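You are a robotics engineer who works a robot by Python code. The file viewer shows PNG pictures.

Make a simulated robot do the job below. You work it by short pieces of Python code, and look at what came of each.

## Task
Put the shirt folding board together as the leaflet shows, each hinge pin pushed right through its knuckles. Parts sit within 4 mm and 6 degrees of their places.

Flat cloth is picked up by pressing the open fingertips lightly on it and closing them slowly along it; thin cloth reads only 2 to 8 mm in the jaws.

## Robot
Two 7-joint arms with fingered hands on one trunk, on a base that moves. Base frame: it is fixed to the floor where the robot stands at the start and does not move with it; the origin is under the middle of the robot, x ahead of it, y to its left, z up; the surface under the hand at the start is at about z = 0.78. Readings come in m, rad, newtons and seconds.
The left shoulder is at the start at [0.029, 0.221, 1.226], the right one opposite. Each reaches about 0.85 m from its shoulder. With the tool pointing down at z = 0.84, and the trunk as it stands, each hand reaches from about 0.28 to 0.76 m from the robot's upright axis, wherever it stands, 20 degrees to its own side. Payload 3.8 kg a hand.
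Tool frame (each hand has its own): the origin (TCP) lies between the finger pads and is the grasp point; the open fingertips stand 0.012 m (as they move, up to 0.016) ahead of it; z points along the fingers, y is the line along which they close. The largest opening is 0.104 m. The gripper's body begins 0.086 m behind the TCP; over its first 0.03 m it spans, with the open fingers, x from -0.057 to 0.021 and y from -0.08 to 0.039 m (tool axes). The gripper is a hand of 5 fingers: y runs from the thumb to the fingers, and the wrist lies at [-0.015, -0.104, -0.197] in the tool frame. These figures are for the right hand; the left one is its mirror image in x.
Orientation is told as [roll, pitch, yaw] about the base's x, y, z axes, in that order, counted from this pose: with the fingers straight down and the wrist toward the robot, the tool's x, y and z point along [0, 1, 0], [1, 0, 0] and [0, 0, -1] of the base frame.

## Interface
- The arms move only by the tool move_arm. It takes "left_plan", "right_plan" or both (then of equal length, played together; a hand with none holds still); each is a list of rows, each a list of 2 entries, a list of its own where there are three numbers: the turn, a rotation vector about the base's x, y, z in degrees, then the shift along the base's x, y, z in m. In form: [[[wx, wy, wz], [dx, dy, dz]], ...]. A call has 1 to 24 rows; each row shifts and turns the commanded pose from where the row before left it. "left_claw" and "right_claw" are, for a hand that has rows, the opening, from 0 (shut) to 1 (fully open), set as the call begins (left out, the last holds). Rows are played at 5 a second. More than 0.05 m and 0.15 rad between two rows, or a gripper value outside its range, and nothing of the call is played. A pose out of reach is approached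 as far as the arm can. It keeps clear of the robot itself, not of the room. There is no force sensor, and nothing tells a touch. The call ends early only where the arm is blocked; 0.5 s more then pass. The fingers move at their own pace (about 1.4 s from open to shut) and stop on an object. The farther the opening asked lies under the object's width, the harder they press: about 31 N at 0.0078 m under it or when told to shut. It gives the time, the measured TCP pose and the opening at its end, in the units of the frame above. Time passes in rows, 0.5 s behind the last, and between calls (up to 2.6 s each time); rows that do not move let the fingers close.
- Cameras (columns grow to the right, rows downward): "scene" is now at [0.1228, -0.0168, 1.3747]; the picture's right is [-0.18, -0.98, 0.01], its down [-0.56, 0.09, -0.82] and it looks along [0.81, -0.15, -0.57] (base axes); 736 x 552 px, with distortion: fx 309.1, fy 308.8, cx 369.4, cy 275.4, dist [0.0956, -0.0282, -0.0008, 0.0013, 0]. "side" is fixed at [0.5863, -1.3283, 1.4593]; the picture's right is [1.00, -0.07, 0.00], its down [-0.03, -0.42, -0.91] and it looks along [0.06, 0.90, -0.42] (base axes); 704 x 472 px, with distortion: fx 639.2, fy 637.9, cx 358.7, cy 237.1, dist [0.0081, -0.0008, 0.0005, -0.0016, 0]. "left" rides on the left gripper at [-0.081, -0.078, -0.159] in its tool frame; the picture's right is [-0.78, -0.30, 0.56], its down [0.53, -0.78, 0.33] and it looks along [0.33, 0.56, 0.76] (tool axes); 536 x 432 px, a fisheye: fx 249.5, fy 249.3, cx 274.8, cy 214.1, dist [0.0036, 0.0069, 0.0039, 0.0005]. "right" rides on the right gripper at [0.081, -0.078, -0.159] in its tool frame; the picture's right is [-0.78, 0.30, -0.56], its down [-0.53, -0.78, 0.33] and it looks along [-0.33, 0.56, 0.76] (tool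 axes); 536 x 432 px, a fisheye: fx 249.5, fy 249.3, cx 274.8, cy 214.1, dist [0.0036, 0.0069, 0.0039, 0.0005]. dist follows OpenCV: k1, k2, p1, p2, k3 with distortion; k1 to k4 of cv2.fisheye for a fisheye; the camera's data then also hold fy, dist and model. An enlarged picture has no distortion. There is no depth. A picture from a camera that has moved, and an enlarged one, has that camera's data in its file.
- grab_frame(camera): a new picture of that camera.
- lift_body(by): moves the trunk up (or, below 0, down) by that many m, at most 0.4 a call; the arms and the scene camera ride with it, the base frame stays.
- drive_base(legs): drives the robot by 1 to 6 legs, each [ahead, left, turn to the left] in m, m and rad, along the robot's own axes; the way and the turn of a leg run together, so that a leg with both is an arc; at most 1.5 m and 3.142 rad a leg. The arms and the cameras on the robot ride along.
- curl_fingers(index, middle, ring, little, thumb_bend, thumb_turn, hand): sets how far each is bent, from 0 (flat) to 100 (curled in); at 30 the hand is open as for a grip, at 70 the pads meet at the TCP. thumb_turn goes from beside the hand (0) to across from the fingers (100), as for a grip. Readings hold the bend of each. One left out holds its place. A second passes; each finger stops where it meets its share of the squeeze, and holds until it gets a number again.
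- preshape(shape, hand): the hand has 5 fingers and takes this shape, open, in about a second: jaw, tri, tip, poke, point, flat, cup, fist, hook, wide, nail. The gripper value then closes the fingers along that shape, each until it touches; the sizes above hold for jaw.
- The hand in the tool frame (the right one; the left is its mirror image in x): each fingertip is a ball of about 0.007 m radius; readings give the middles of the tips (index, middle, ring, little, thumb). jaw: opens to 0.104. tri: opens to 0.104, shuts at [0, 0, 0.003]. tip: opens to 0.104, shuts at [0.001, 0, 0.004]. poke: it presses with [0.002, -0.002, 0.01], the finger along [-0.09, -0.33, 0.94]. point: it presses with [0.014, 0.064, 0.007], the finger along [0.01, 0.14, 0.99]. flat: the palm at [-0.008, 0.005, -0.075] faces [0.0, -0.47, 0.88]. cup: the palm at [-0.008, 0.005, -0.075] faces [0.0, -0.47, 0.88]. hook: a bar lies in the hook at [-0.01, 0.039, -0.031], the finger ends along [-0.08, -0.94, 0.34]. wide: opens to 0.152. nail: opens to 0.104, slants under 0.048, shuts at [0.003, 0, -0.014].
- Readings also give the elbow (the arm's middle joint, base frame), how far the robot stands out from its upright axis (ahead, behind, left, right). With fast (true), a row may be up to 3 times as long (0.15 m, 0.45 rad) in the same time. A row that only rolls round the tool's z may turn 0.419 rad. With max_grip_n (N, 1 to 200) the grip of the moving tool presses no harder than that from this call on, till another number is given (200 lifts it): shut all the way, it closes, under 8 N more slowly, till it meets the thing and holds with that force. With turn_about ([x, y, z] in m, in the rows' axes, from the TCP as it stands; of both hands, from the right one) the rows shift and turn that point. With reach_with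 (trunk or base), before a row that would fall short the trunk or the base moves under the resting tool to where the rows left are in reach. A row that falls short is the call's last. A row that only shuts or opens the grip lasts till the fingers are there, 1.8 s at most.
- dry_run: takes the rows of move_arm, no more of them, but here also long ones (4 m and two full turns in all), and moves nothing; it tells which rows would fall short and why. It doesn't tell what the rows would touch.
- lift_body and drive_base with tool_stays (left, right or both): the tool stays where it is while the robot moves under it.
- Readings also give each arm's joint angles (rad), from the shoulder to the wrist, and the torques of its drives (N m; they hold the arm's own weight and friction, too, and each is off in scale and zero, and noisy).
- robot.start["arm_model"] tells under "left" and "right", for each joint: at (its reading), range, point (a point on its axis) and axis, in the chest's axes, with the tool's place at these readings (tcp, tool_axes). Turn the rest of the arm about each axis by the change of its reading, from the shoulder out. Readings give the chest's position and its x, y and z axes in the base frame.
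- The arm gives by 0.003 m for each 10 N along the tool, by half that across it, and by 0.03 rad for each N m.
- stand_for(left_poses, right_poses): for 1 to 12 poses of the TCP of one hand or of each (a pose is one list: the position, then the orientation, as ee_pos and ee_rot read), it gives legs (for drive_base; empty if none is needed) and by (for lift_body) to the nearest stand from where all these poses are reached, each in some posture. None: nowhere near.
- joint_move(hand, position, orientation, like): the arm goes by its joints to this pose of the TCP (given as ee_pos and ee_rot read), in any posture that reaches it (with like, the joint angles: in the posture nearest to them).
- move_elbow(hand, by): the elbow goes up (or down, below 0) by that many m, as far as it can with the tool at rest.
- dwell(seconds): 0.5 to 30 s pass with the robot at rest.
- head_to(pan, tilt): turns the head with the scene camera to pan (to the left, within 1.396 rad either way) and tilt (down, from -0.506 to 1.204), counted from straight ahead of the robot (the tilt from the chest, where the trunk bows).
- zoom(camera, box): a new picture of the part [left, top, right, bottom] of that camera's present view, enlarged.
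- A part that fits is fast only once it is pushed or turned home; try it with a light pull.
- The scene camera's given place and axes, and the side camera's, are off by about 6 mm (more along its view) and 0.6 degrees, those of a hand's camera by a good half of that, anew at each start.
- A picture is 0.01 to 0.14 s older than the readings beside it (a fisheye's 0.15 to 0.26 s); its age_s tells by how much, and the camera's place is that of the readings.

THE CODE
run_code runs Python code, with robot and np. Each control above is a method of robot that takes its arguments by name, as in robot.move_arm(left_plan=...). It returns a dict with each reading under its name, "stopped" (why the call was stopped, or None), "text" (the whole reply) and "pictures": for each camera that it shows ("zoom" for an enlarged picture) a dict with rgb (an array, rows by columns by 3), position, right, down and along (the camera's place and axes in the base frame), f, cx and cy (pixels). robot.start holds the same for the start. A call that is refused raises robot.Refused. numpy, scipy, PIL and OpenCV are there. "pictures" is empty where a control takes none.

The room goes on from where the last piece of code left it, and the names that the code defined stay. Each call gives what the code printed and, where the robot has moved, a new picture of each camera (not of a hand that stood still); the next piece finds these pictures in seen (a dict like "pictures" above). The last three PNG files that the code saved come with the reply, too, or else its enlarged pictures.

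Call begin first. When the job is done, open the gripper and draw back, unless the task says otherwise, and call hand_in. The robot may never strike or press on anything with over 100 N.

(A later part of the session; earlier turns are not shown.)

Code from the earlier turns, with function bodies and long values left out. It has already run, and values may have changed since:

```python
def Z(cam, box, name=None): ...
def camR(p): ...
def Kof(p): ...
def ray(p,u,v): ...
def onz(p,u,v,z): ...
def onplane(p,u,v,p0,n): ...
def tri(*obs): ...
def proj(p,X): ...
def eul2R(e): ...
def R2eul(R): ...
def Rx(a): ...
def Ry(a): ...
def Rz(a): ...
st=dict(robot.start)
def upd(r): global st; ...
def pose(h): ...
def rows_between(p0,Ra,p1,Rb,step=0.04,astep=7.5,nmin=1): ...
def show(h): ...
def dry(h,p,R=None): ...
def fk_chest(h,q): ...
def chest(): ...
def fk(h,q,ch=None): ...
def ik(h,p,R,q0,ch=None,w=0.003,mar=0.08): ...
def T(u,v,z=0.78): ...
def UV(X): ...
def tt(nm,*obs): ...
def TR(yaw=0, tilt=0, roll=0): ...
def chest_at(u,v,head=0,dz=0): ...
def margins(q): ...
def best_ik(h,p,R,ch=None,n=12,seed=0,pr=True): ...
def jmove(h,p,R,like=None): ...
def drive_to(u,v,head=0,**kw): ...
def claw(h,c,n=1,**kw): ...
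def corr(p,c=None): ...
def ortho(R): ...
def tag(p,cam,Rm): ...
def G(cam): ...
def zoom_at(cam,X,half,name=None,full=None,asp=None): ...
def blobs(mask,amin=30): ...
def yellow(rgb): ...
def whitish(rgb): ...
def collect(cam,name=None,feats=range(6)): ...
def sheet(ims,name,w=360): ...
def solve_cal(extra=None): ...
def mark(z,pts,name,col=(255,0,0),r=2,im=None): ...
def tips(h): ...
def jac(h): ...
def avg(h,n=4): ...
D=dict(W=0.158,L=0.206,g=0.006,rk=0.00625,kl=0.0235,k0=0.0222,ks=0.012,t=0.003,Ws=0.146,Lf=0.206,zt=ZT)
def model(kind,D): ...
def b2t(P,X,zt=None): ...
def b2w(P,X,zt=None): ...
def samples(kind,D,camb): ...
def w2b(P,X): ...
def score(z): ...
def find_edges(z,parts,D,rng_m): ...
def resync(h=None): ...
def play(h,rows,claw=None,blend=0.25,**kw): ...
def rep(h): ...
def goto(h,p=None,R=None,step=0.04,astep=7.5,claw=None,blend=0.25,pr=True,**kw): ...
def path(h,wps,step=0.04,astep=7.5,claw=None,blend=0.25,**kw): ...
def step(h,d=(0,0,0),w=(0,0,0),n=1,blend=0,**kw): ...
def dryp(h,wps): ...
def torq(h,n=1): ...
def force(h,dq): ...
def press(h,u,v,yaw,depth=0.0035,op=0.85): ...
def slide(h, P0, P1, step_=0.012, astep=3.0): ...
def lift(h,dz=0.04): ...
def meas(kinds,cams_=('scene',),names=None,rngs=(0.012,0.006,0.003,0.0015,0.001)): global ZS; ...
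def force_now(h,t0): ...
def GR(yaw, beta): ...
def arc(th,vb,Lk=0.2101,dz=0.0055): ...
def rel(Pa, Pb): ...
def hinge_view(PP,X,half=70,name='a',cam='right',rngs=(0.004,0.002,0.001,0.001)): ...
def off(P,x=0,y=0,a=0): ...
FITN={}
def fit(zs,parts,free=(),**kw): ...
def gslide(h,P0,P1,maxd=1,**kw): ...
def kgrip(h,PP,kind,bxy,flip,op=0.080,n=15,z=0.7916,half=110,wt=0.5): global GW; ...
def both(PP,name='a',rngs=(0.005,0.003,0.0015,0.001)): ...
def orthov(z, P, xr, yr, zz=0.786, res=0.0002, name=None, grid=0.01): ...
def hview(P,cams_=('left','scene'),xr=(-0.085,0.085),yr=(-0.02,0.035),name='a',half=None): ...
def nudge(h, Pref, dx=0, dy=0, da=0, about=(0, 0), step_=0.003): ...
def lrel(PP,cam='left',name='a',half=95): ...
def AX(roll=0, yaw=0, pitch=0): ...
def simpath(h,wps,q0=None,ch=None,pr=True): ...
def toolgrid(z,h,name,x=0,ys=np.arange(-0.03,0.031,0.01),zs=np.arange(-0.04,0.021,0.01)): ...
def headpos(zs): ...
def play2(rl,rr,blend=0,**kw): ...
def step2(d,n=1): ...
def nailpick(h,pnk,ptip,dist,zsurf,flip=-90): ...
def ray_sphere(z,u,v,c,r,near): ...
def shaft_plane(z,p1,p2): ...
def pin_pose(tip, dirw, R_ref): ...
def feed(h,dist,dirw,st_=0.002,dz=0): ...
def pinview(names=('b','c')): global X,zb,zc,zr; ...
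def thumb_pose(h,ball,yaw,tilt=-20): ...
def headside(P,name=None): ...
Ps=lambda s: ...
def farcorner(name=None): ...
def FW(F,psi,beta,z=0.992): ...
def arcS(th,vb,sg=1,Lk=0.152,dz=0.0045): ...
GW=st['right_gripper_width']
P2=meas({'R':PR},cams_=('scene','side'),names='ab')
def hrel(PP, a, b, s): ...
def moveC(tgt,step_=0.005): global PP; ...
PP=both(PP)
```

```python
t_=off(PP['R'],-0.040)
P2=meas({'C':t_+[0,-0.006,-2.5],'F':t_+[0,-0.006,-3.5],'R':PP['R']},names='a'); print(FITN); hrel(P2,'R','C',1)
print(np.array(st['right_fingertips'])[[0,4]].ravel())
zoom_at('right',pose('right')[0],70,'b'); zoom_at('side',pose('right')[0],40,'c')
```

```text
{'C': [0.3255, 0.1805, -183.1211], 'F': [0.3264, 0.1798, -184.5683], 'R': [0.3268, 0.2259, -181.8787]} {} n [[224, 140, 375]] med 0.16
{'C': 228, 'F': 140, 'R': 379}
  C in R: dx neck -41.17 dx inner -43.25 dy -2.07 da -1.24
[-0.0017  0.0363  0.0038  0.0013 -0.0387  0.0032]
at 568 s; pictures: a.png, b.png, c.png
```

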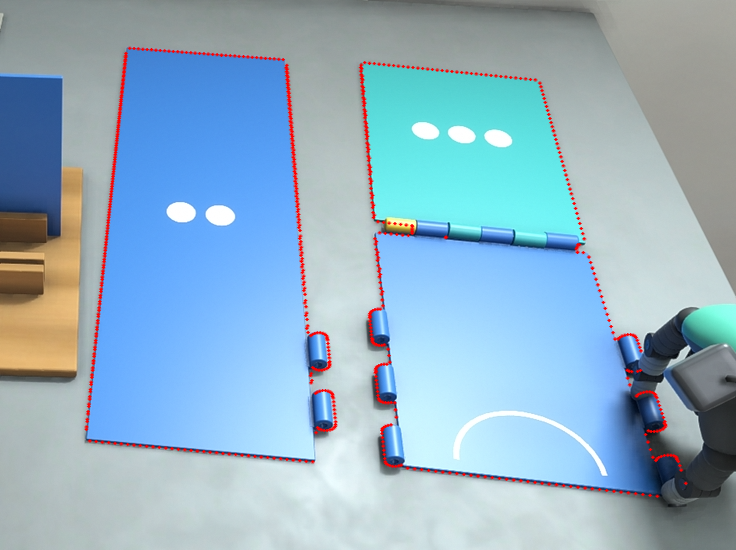

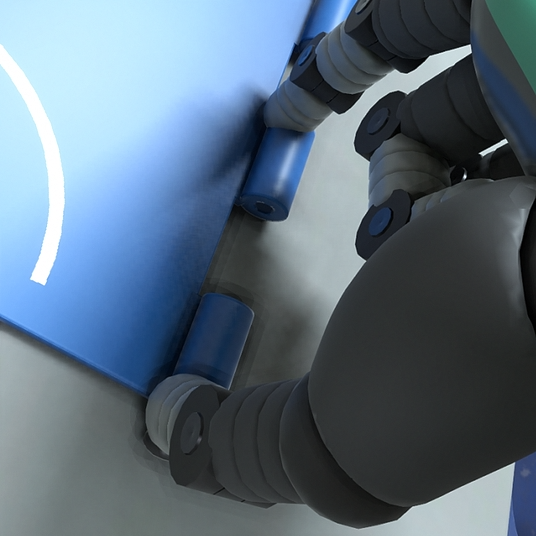

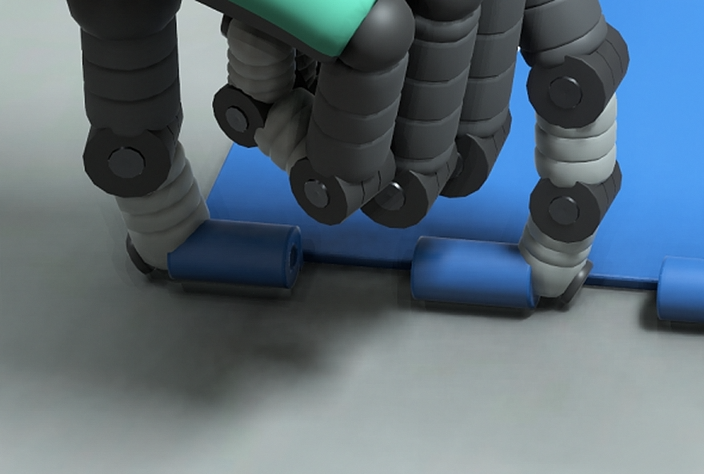

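```python
PP=P2; GW=st['right_gripper_width']
moveC(off(PP['R'],-0.026),0.004)
moveC(off(PP['R'],-0.017),0.003)
hview(PP['R'],('right','scene'),xr=(0.04,0.12),yr=(0.07,0.225),name='b')
```

```text
right at [0.1476 0.123  0.792 ] off mm [-1.6  0.8  0.4] deg [ 0.1 -0.1 -0.2] w 0.0609 elb [-0.17 -0.04  1.19]
{'C': [0.327, 0.2007, -181.9111], 'F': [0.3281, 0.2001, -183.3769], 'R': [0.3268, 0.2258, -181.8817]} {} n [[228, 144, 377]] med 0.15
  rel F [-0.59 -1.08 -1.47]
  rel R [25.1   1.01  0.03]
  C in R: dx neck -25.00 dx inner -25.05 dy -1.04 da -0.03
right at [0.148  0.1311 0.7917] off mm [-0.4  0.9  0.1] deg [ 0.1 -0.1 -0.2] w 0.0609 elb [-0.16 -0.04  1.19]
{'C': [0.3249, 0.2094, -181.3682], 'F': [0.326, 0.2089, -182.8331], 'R': [0.3268, 0.2258, -181.8812]} {} n [[230, 141, 373]] med 0.15
  rel F [-0.56 -1.08 -1.46]
  rel R [16.4  -1.44 -0.51]
  C in R: dx neck -18.19 dx inner -17.33 dy 2.04 da 0.51
right camera in board frame [-0.019  0.251  0.167]
scene camera in board frame [0.222 0.535 0.521]
at 571 s; pictures: scene, right, side, a.png, b.png
```

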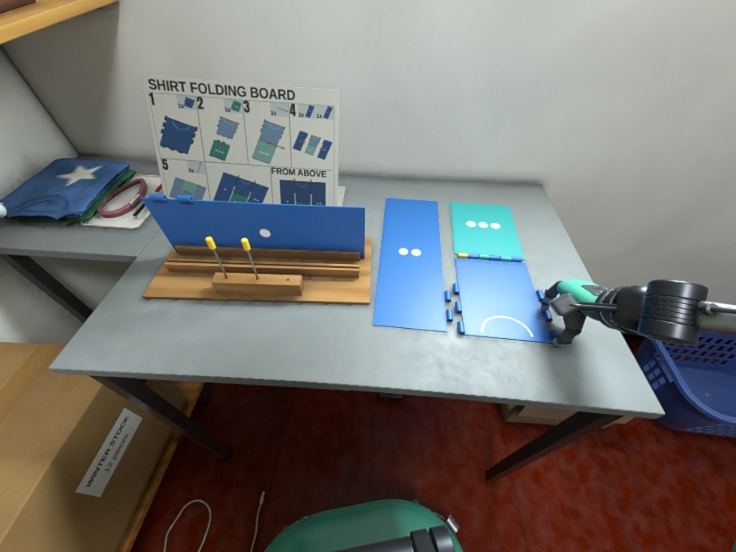

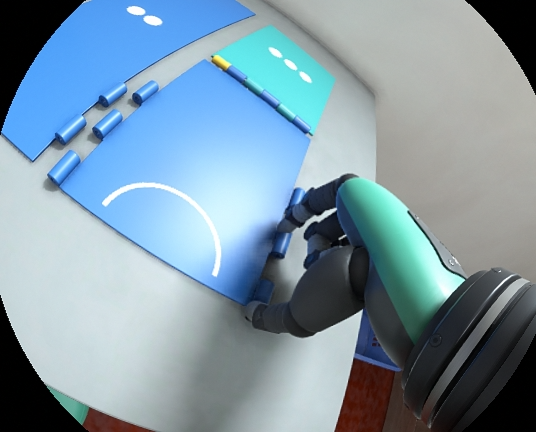

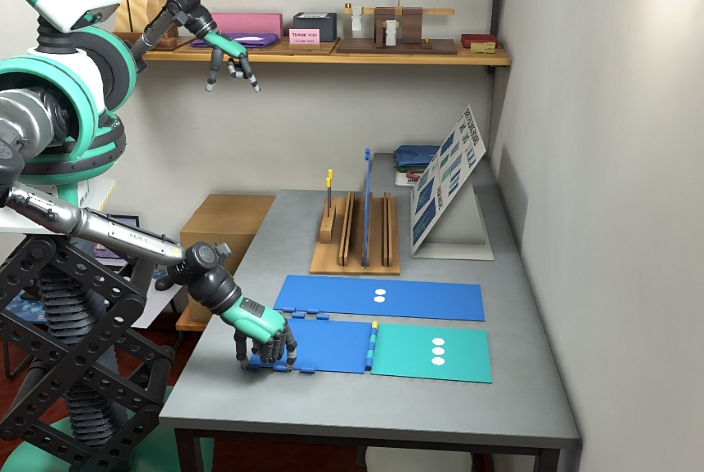

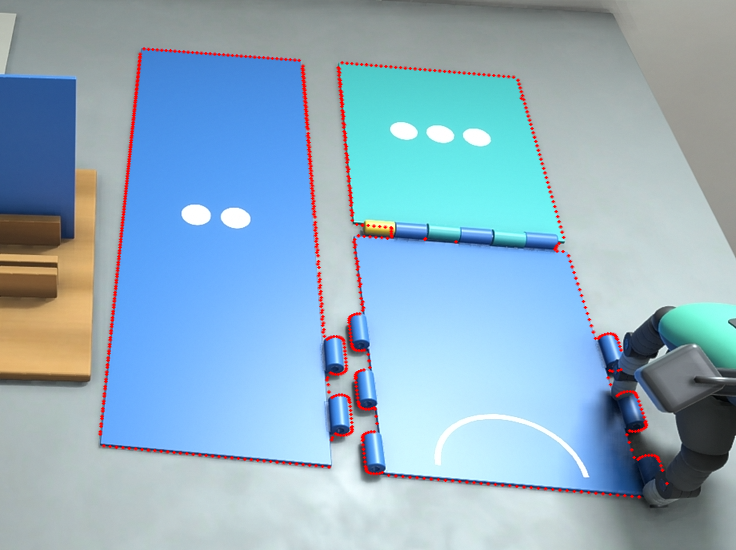

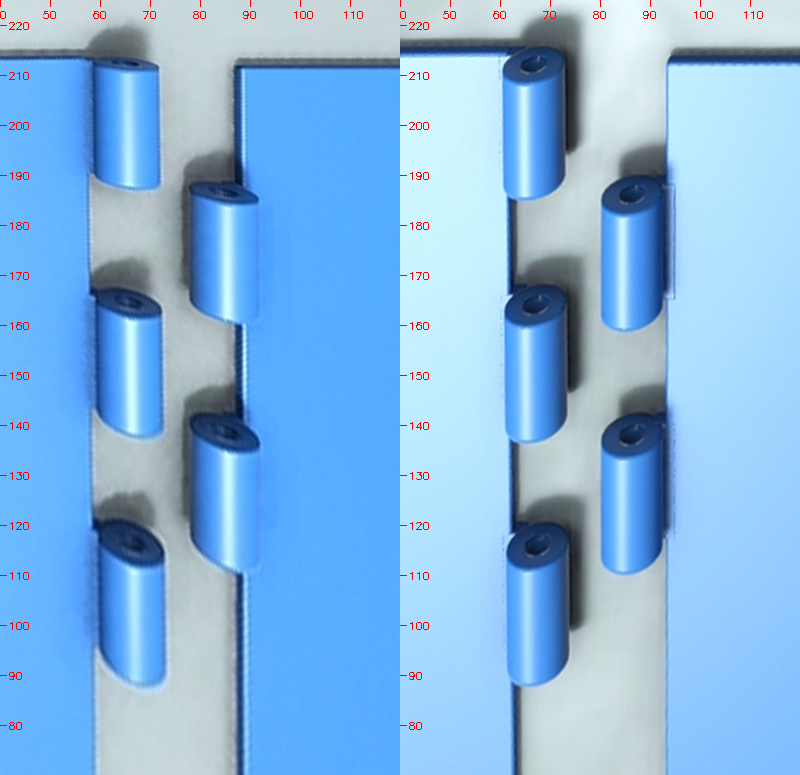

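```python
def nudC(dx,dy,da=0):
    global PP
    nudge('right',PP['C'],dx/1000,dy/1000,da,about=(0.08485,0.15),step_=0.002); upd(robot.dwell(seconds=0.5))
    sh=off(PP['C'],dx/1000,dy/1000)-PP['C']; PP['C']=PP['C']+sh; PP['F']=PP['F']+sh
    PP=meas(PP,rngs=(0.004,0.002,0.001,0.001),names='a')
    if min(FITN[k] for k in PP)<100: raise RuntimeError('bad fit')
    return hrel(PP,'R','C',1)
o=nudC(1.5,-1.5,0)
for i in range(4):
    dy=o[:,1].mean()
    if abs(dy)<0.35: break
    o=nudC(0.4,-0.7*dy)
```

```text
right at [0.1489 0.1317 0.7912] off mm [-1.   0.1 -0.4] deg [ 0.1 -0.1 -0.2] w 0.0609 elb [-0.16 -0.04  1.19]
{'C': [0.3255, 0.2115, -181.0898], 'F': [0.3265, 0.2109, -182.535], 'R': [0.3267, 0.2259, -181.8808]} {} n [[227, 143, 373]] med 0.15
  C in R: dx neck -17.19 dx inner -15.86 dy 1.95 da 0.79
right at [0.1507 0.1315 0.7927] off mm [-0.7 -0.5  1.1] deg [ 0.1 -0.1 -0.1] w 0.0606 elb [-0.16 -0.04  1.19]
{'C': [0.3268, 0.2136, -180.6422], 'F': [0.3279, 0.2131, -182.0698], 'R': [0.3267, 0.2258, -181.8805]} {} n [[229, 141, 375]] med 0.15
  C in R: dx neck -16.49 dx inner -14.42 dy 1.33 da 1.24
right at [0.1524 0.1327 0.7917] off mm [0.2 0.4 0.1] deg [ 0.1 -0.1 -0.2] w 0.0606 elb [-0.17 -0.04  1.18]
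{'C': [0.3276, 0.2143, -180.3862], 'F': [0.3286, 0.2137, -181.8182], 'R': [0.3268, 0.2258, -181.8819]} {} n [[227, 148, 373]] med 0.15
  C in R: dx neck -16.62 dx inner -14.12 dy 1.04 da 1.50
right at [0.1521 0.133  0.7929] off mm [-0.9  0.2  1.3] deg [ 0.1 -0.1 -0.1] w 0.0605 elb [-0.17 -0.04  1.18]
{'C': [0.3285, 0.2152, -180.4361], 'F': [0.3294, 0.2146, -181.7032], 'R': [0.3268, 0.2258, -181.882]} {} n [[227, 145, 370]] med 0.15
  C in R: dx neck -15.58 dx inner -13.16 dy 0.02 da 1.45
at 575 s; pictures: scene, right, side, a.png
```

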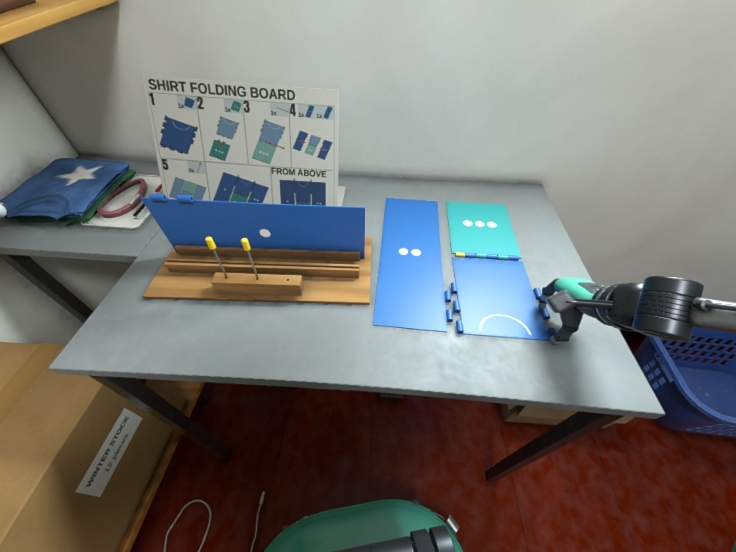

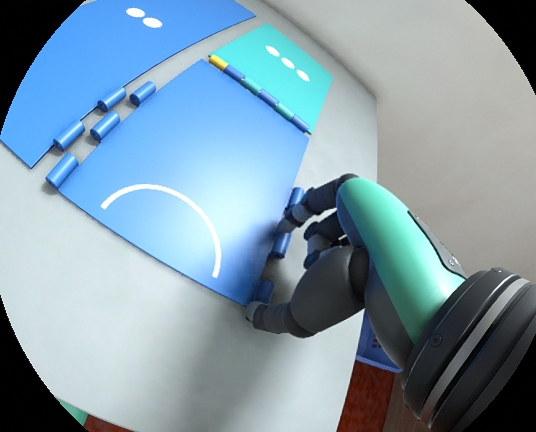

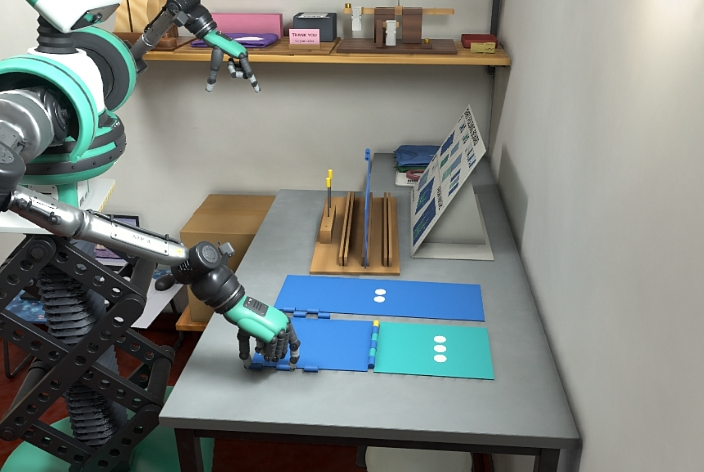

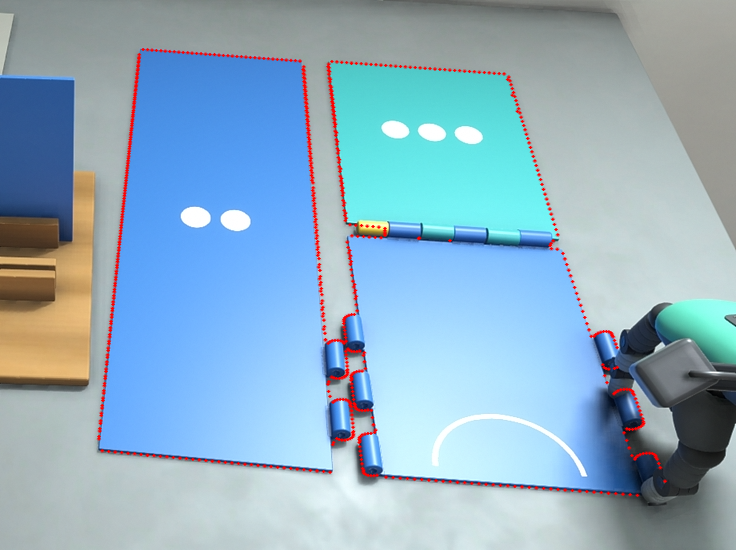

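```python
R0_=PP['R'].copy()
for i in range(3):
    dy=o[:,1].mean()
    o=nudC(2.0,-0.6*dy,-0.2); mv=rel(R0_,PP['R']); print('   R moved',mv)
    if abs(mv[0])>1.5 or abs(o[:,1].mean())>1.2: break
hview(PP['R'],('right','scene'),xr=(0.05,0.12),yr=(0.07,0.225),name='b')
```

```text
right at [0.1525 0.1366 0.7925] off mm [0.  1.7 0.9] deg [ 0.1 -0.1  0.1] w 0.0604 elb [-0.16 -0.04  1.18]
{'C': [0.3295, 0.2158, -181.1948], 'F': [0.3296, 0.2151, -181.8184], 'R': [0.3268, 0.2258, -181.8772]} {} n [[215, 139, 360]] med 0.15
  C in R: dx neck -12.29 dx inner -11.14 dy -1.97 da 0.68
   R moved [ 0.   -0.01  0.  ]
right camera in board frame [-0.014  0.248  0.167]
scene camera in board frame [0.222 0.535 0.521]
at 576 s; pictures: scene, side, a.png, b.png
```

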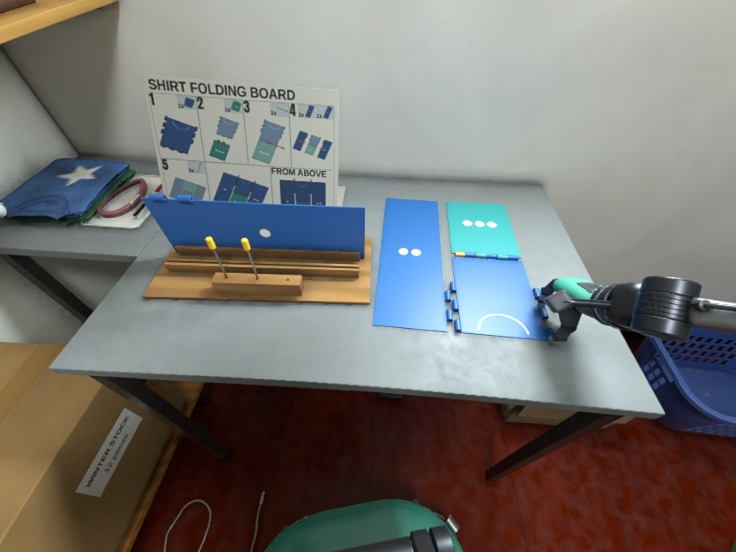

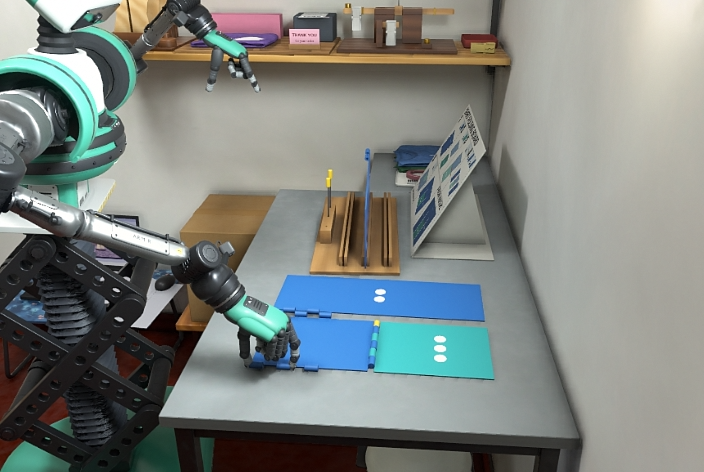

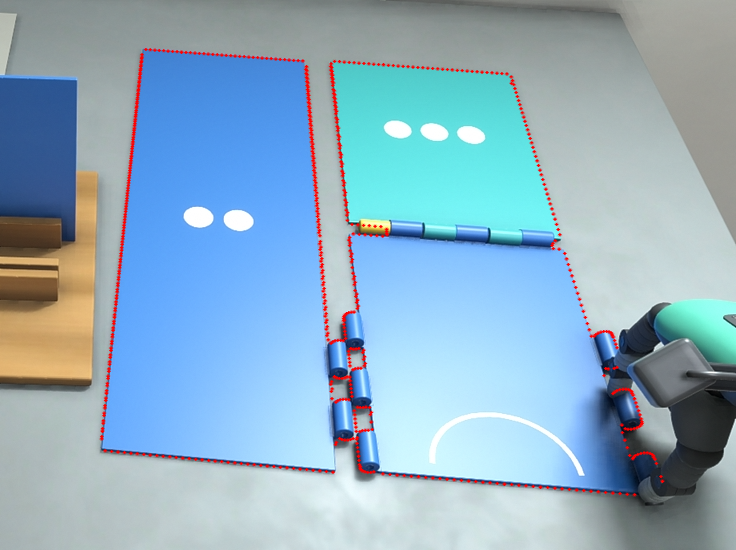

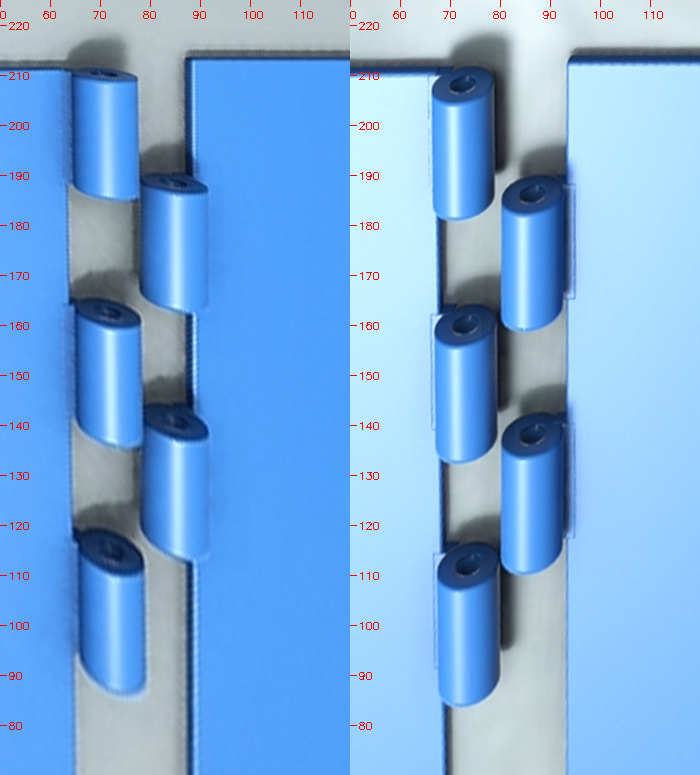

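```python
P2,D2=fit(ZS,{'R':PP['R']+[0,0.001,0]},free=('Ws',),rngs=(0.004,0.003,0.002,0.001,0.001),names='a'); print(FITN)
```

```text
{'R': [0.3269, 0.2272, -181.8857]} {'Ws': np.float64(144.51)} n [[372]] med 0.15
{'C': 214, 'F': 139, 'R': 372}
at 576 s; pictures: a.png
```

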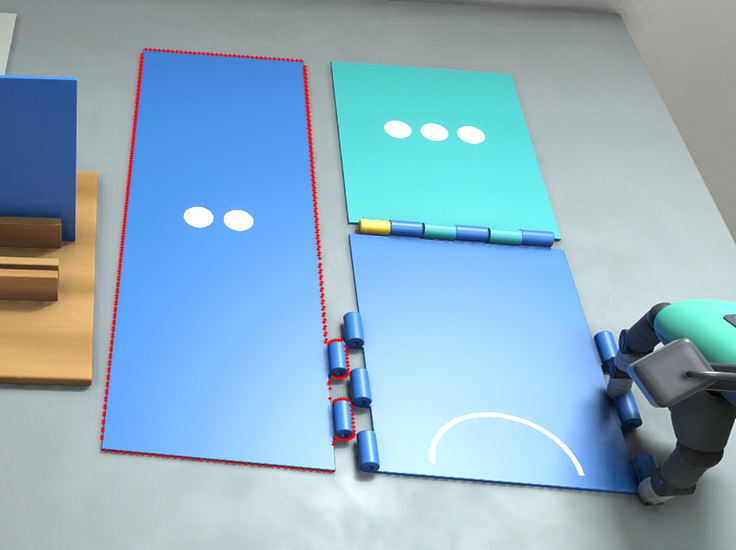

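```python
D['Ws']=0.1445; PP['R']=P2['R']; R0_=PP['R'].copy(); o=hrel(PP,'R','C',1)
for i in range(6):
    dy=o[:,1].mean()
    o=nudC(1.2 if abs(dy)<0.6 else 0.3,-0.7*dy,0); mv=rel(R0_,PP['R']); print('   R moved',mv)
    if abs(mv[0])>1.5 or o[:,0].mean()>-9.5: break
hview(PP['R'],('right','scene'),xr=(0.05,0.12),yr=(0.07,0.225),name='b')
```

```text
C in R: dx neck -13.71 dx inner -12.55 dy -1.96 da 0.69
right at [0.1519 0.1368 0.7925] off mm [0.9 1.6 0.9] deg [ 0.2 -0.2  0.2] w 0.0603 elb [-0.16 -0.04  1.18]
{'C': [0.3291, 0.2158, -181.2851], 'F': [0.3296, 0.2151, -181.8244], 'R': [0.3269, 0.2272, -181.8829]} {} n [[224, 143, 366]] med 0.14
  C in R: dx neck -13.43 dx inner -12.43 dy -1.66 da 0.60
   R moved [ 0.02 -0.05  0.  ]
right at [0.1511 0.1355 0.7922] off mm [ 1.2 -0.   0.6] deg [ 0.1 -0.2  0.2] w 0.0603 elb [-0.16 -0.04  1.18]
{'C': [0.3284, 0.2156, -181.3541], 'F': [0.3297, 0.2152, -181.8194], 'R': [0.3269, 0.2272, -181.881]} {} n [[223, 146, 366]] med 0.14
  C in R: dx neck -13.40 dx inner -12.52 dy -1.09 da 0.53
   R moved [ 0.06 -0.08  0.  ]
right at [0.1494 0.136  0.7927] off mm [0.3 0.1 1.1] deg [ 0.1 -0.2  0.1] w 0.0597 elb [-0.17 -0.04  1.19]
{'C': [0.3279, 0.2153, -181.4715], 'F': [0.3294, 0.2151, -181.782], 'R': [0.3269, 0.2273, -181.8824]} {} n [[226, 149, 366]] med 0.15
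  C in R: dx neck -13.30 dx inner -12.61 dy -0.79 da 0.41
   R moved [ 0.07 -0.02  0.  ]
right at [0.149  0.1364 0.7904] off mm [ 0.3  0.2 -1.2] deg [ 0.1 -0.2  0.1] w 0.0597 elb [-0.17 -0.04  1.19]
{'C': [0.3274, 0.2153, -181.7218], 'F': [0.3291, 0.2151, -181.7557], 'R': [0.3269, 0.2272, -181.8849]} {} n [[219, 151, 357]] med 0.14
  C in R: dx neck -12.45 dx inner -12.18 dy -0.69 da 0.16
   R moved [ 0.03 -0.03  0.  ]
right at [0.15   0.1371 0.792 ] off mm [1.8 0.7 0.4] deg [ 0.1 -0.2  0.1] w 0.0598 elb [-0.17 -0.04  1.19]
{'C': [0.3266, 0.2159, -181.7566], 'F': [0.3284, 0.2152, -181.7751], 'R': [0.3268, 0.2272, -181.8879]} {} n [[214, 148, 361]] med 0.14
  C in R: dx neck -11.73 dx inner -11.51 dy 0.02 da 0.13
   R moved [-0.02  0.   -0.  ]
right at [0.148  0.1379 0.7921] off mm [-0.2  0.2  0.5] deg [-0.1 -0.1  0.1] w 0.0597 elb [-0.17 -0.04  1.19]
{'C': [0.3257, 0.2167, -181.7532], 'F': [0.3274, 0.216, -181.8751], 'R': [0.3267, 0.2272, -181.898]} {} n [[218, 156, 356]] med 0.14
  C in R: dx neck -11.02 dx inner -10.77 dy 0.87 da 0.14
   R moved [ 0.03  0.15 -0.01]
right camera in board frame [-0.011  0.253  0.168]
scene camera in board frame [0.22  0.535 0.521]
at 582 s; pictures: scene, right, side, a.png, b.png
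```

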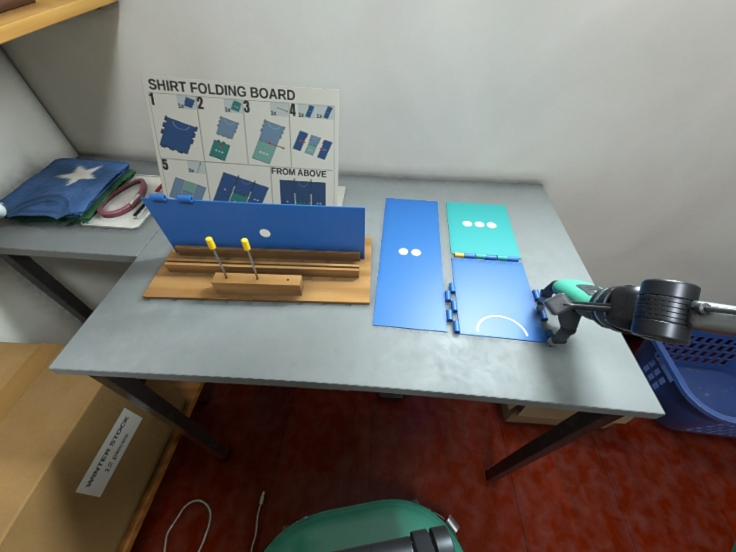

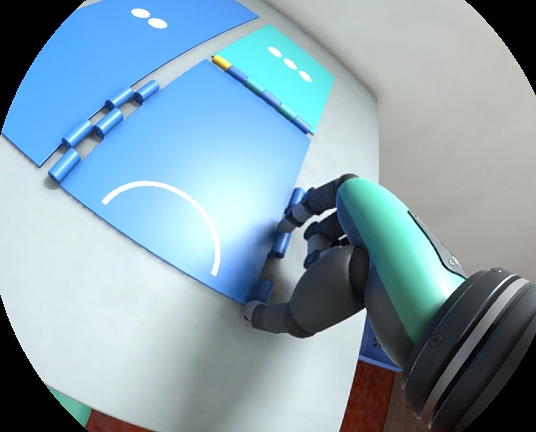

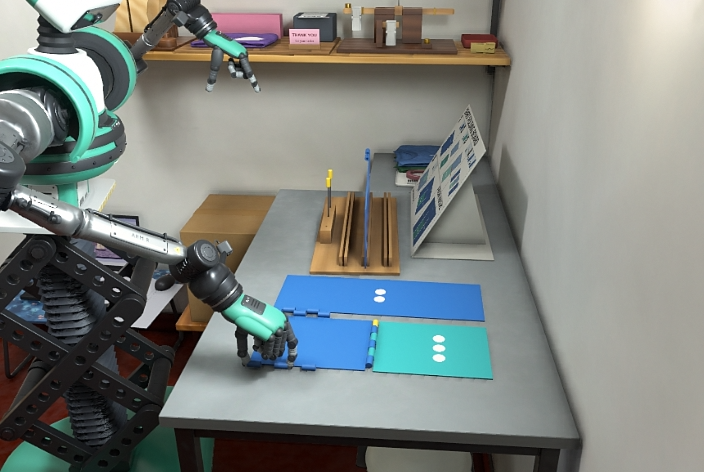

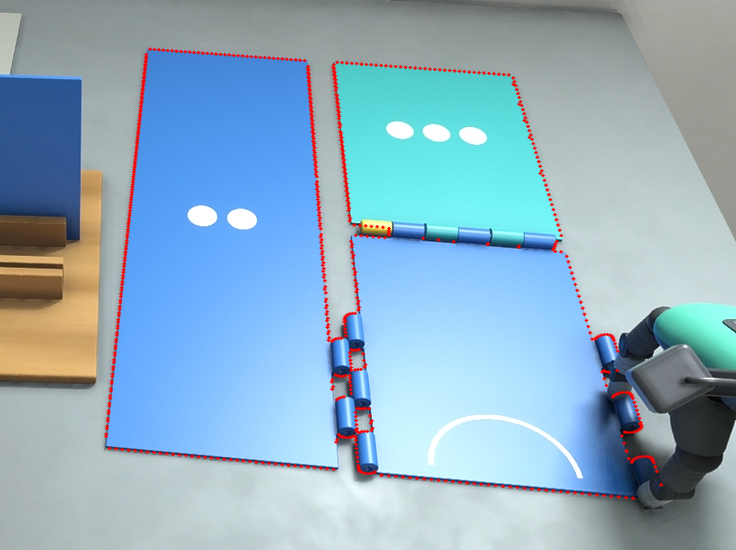

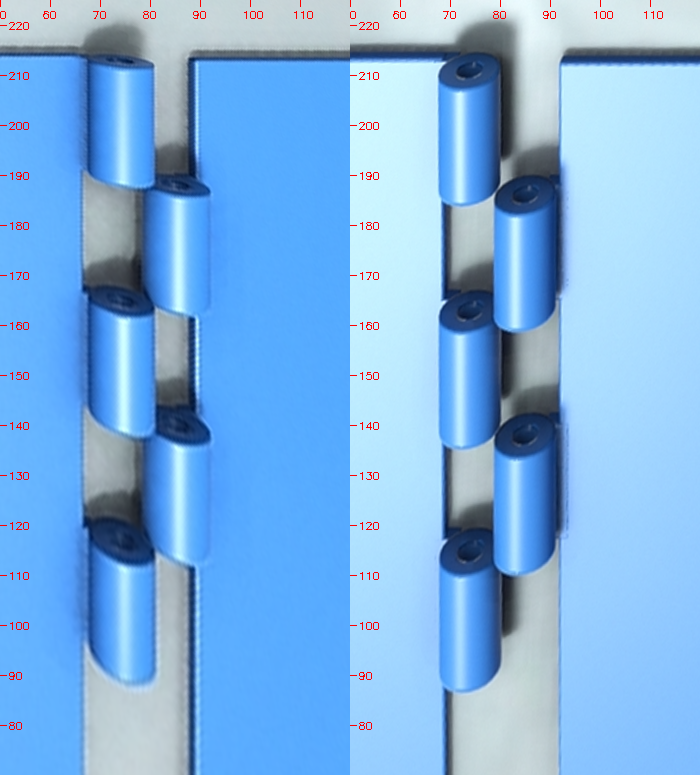

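```python
for i in range(8):
    dy=o[:,1].mean(); dx=-o[:,0].mean(); da=PP['C'][2]-PP['R'][2]
    if dx<0.5: break
    o=nudC(min(2.5,0.7*dx),-0.5*dy,-0.3*da); mv=rel(R0_,PP['R']); print('   R moved',mv,st['right_gripper_width'])
    if abs(mv[0])>2: break
hview(PP['R'],('right','scene'),xr=(0.06,0.11),yr=(0.07,0.225),name='b')
```

```text
right at [0.1489 0.1388 0.7913] off mm [ 0.3 -1.4 -0.3] deg [-0.1 -0.1  0.2] w 0.0601 elb [-0.16 -0.04  1.19]
{'C': [0.3259, 0.2188, -181.5997], 'F': [0.3271, 0.2182, -182.3044], 'R': [0.3265, 0.2273, -181.9223]} {} n [[211, 146, 354]] med 0.14
  C in R: dx neck -9.63 dx inner -9.09 dy 0.86 da 0.32
   R moved [ 0.15  0.31 -0.04] 0.0601
right at [0.1485 0.1441 0.7922] off mm [-0.3  1.4  0.6] deg [-0.  -0.2 -0.1] w 0.0598 elb [-0.16 -0.04  1.18]
{'C': [0.3258, 0.2223, -181.4945], 'F': [0.3266, 0.2217, -182.827], 'R': [0.3261, 0.2274, -181.968]} {} n [[199, 153, 345]] med 0.14
  C in R: dx neck -6.70 dx inner -5.91 dy 0.82 da 0.47
   R moved [ 0.18  0.73 -0.08] 0.0598
right at [0.1485 0.1461 0.7937] off mm [-0.4  0.8  2.1] deg [-0.  -0.2 -0. ] w 0.0598 elb [-0.17 -0.04  1.18]
{'C': [0.3265, 0.2257, -181.1861], 'F': [0.3275, 0.225, -182.5654], 'R': [0.3262, 0.2275, -181.9759]} {} n [[193, 144, 336]] med 0.14
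  C in R: dx neck -4.59 dx inner -3.27 dy 0.79 da 0.79
   R moved [ 0.31  0.7  -0.09] 0.0598
right at [0.1479 0.1472 0.792 ] off mm [-0.7 -0.7  0.4] deg [-0.  -0.3  0.2] w 0.0593 elb [-0.17 -0.04  1.18]
{'C': [0.326, 0.2265, -181.6257], 'F': [0.3271, 0.2259, -182.7696], 'R': [0.3261, 0.2274, -181.9785]} {} n [[193, 149, 317]] med 0.14
  C in R: dx neck -2.09 dx inner -1.50 dy 0.60 da 0.35
   R moved [ 0.19  0.73 -0.09] 0.0593
right at [0.15   0.1503 0.7923] off mm [1.4 1.1 0.7] deg [-0.  -0.3  0.3] w 0.0593 elb [-0.16 -0.04  1.17]
{'C': [0.3268, 0.2285, -181.6148], 'F': [0.3277, 0.2279, -182.8908], 'R': [0.3261, 0.2274, -181.9761]} {} n [[168, 149, 308]] med 0.13
  C in R: dx neck -0.16 dx inner 0.45 dy -0.13 da 0.36
   R moved [ 0.22  0.73 -0.09] 0.0593
right camera in board frame [-0.001  0.251  0.166]
scene camera in board frame [0.219 0.535 0.521]
at 588 s; pictures: scene, right, side, a.png, b.png
```

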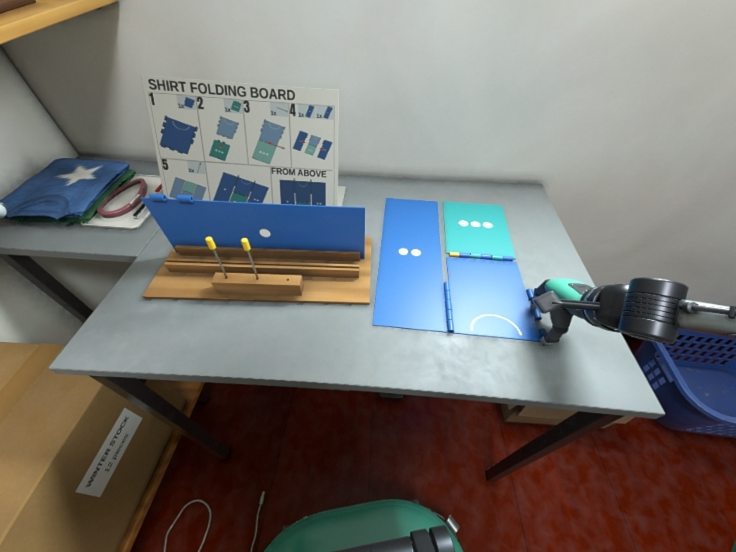

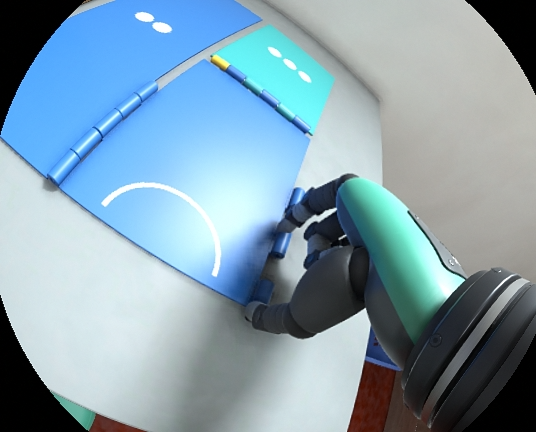

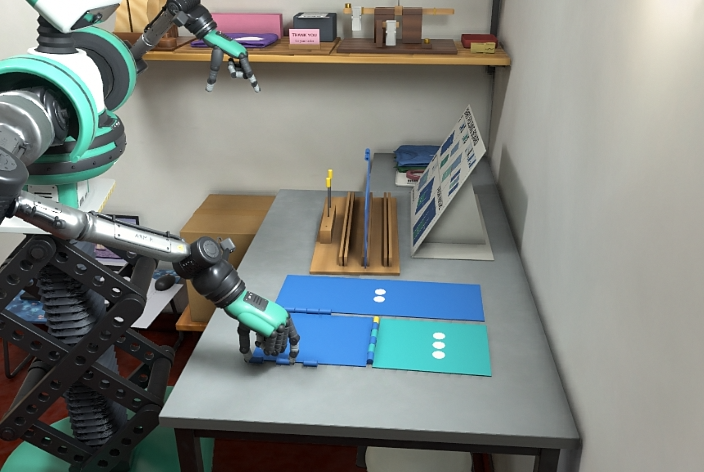

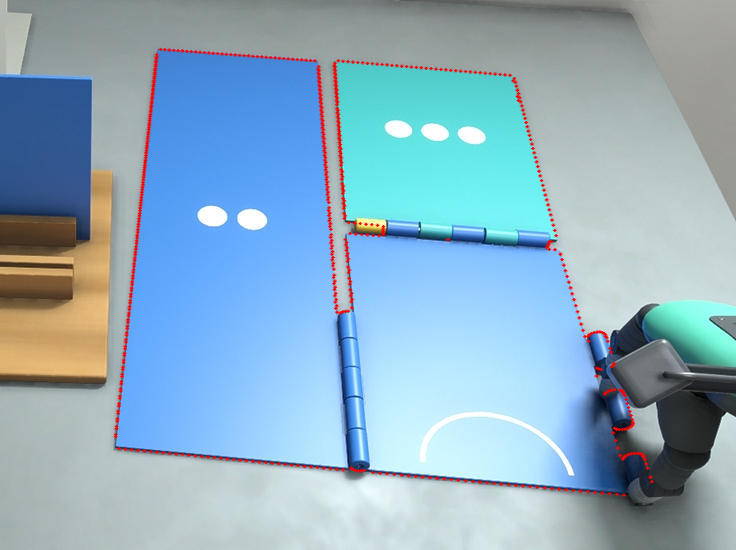

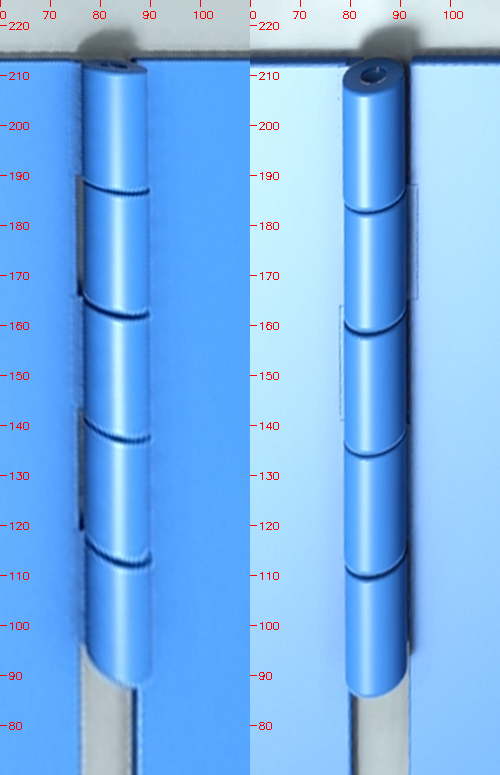

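```python
claw('right',0.068/0.104); claw('right',0.080/0.104); claw('right',0.080/0.104); lift('right',0.07)
goto('right',T(0.08,0.03,0.95),TR(10))
PP=meas(PP,rngs=(0.004,0.002,0.001,0.001),names='a'); hrel(PP,'R','C',1)
hview(PP['R'],('right','scene'),xr=(0.06,0.11),yr=(0.07,0.225),name='b')
zb=zoom_at('scene',T(0.275,0.854,0.94),40,'c')
```

```text
right width 0.0689 bend [43.0, 100.0, 100.0, 100.0, 43.0, 100.0] t 589.2
right width 0.0837 bend [36.0, 93.0, 95.0, 97.0, 39.0, 99.0] t 590.1
right width 0.0812 bend [38.0, 93.0, 95.0, 96.0, 39.0, 99.0] t 590.8
right at [0.0777 0.03   0.9516] off mm [-1.7  0.   1.2] deg [-0.2  0.1 -0. ] w 0.0808 elb [-0.22  0.05  1.41]
{'C': [0.327, 0.2289, -181.8608], 'F': [0.3276, 0.2283, -182.9176], 'R': [0.3262, 0.2275, -181.9745]} {} n [[185, 149, 309]] med 0.13
  C in R: dx neck 1.08 dx inner 1.27 dy -0.56 da 0.11
right camera in board frame [-0.137  0.332  0.327]
scene camera in board frame [0.219 0.534 0.522]
at 594 s; pictures: scene, right, side, a.png, b.png, c.png
```

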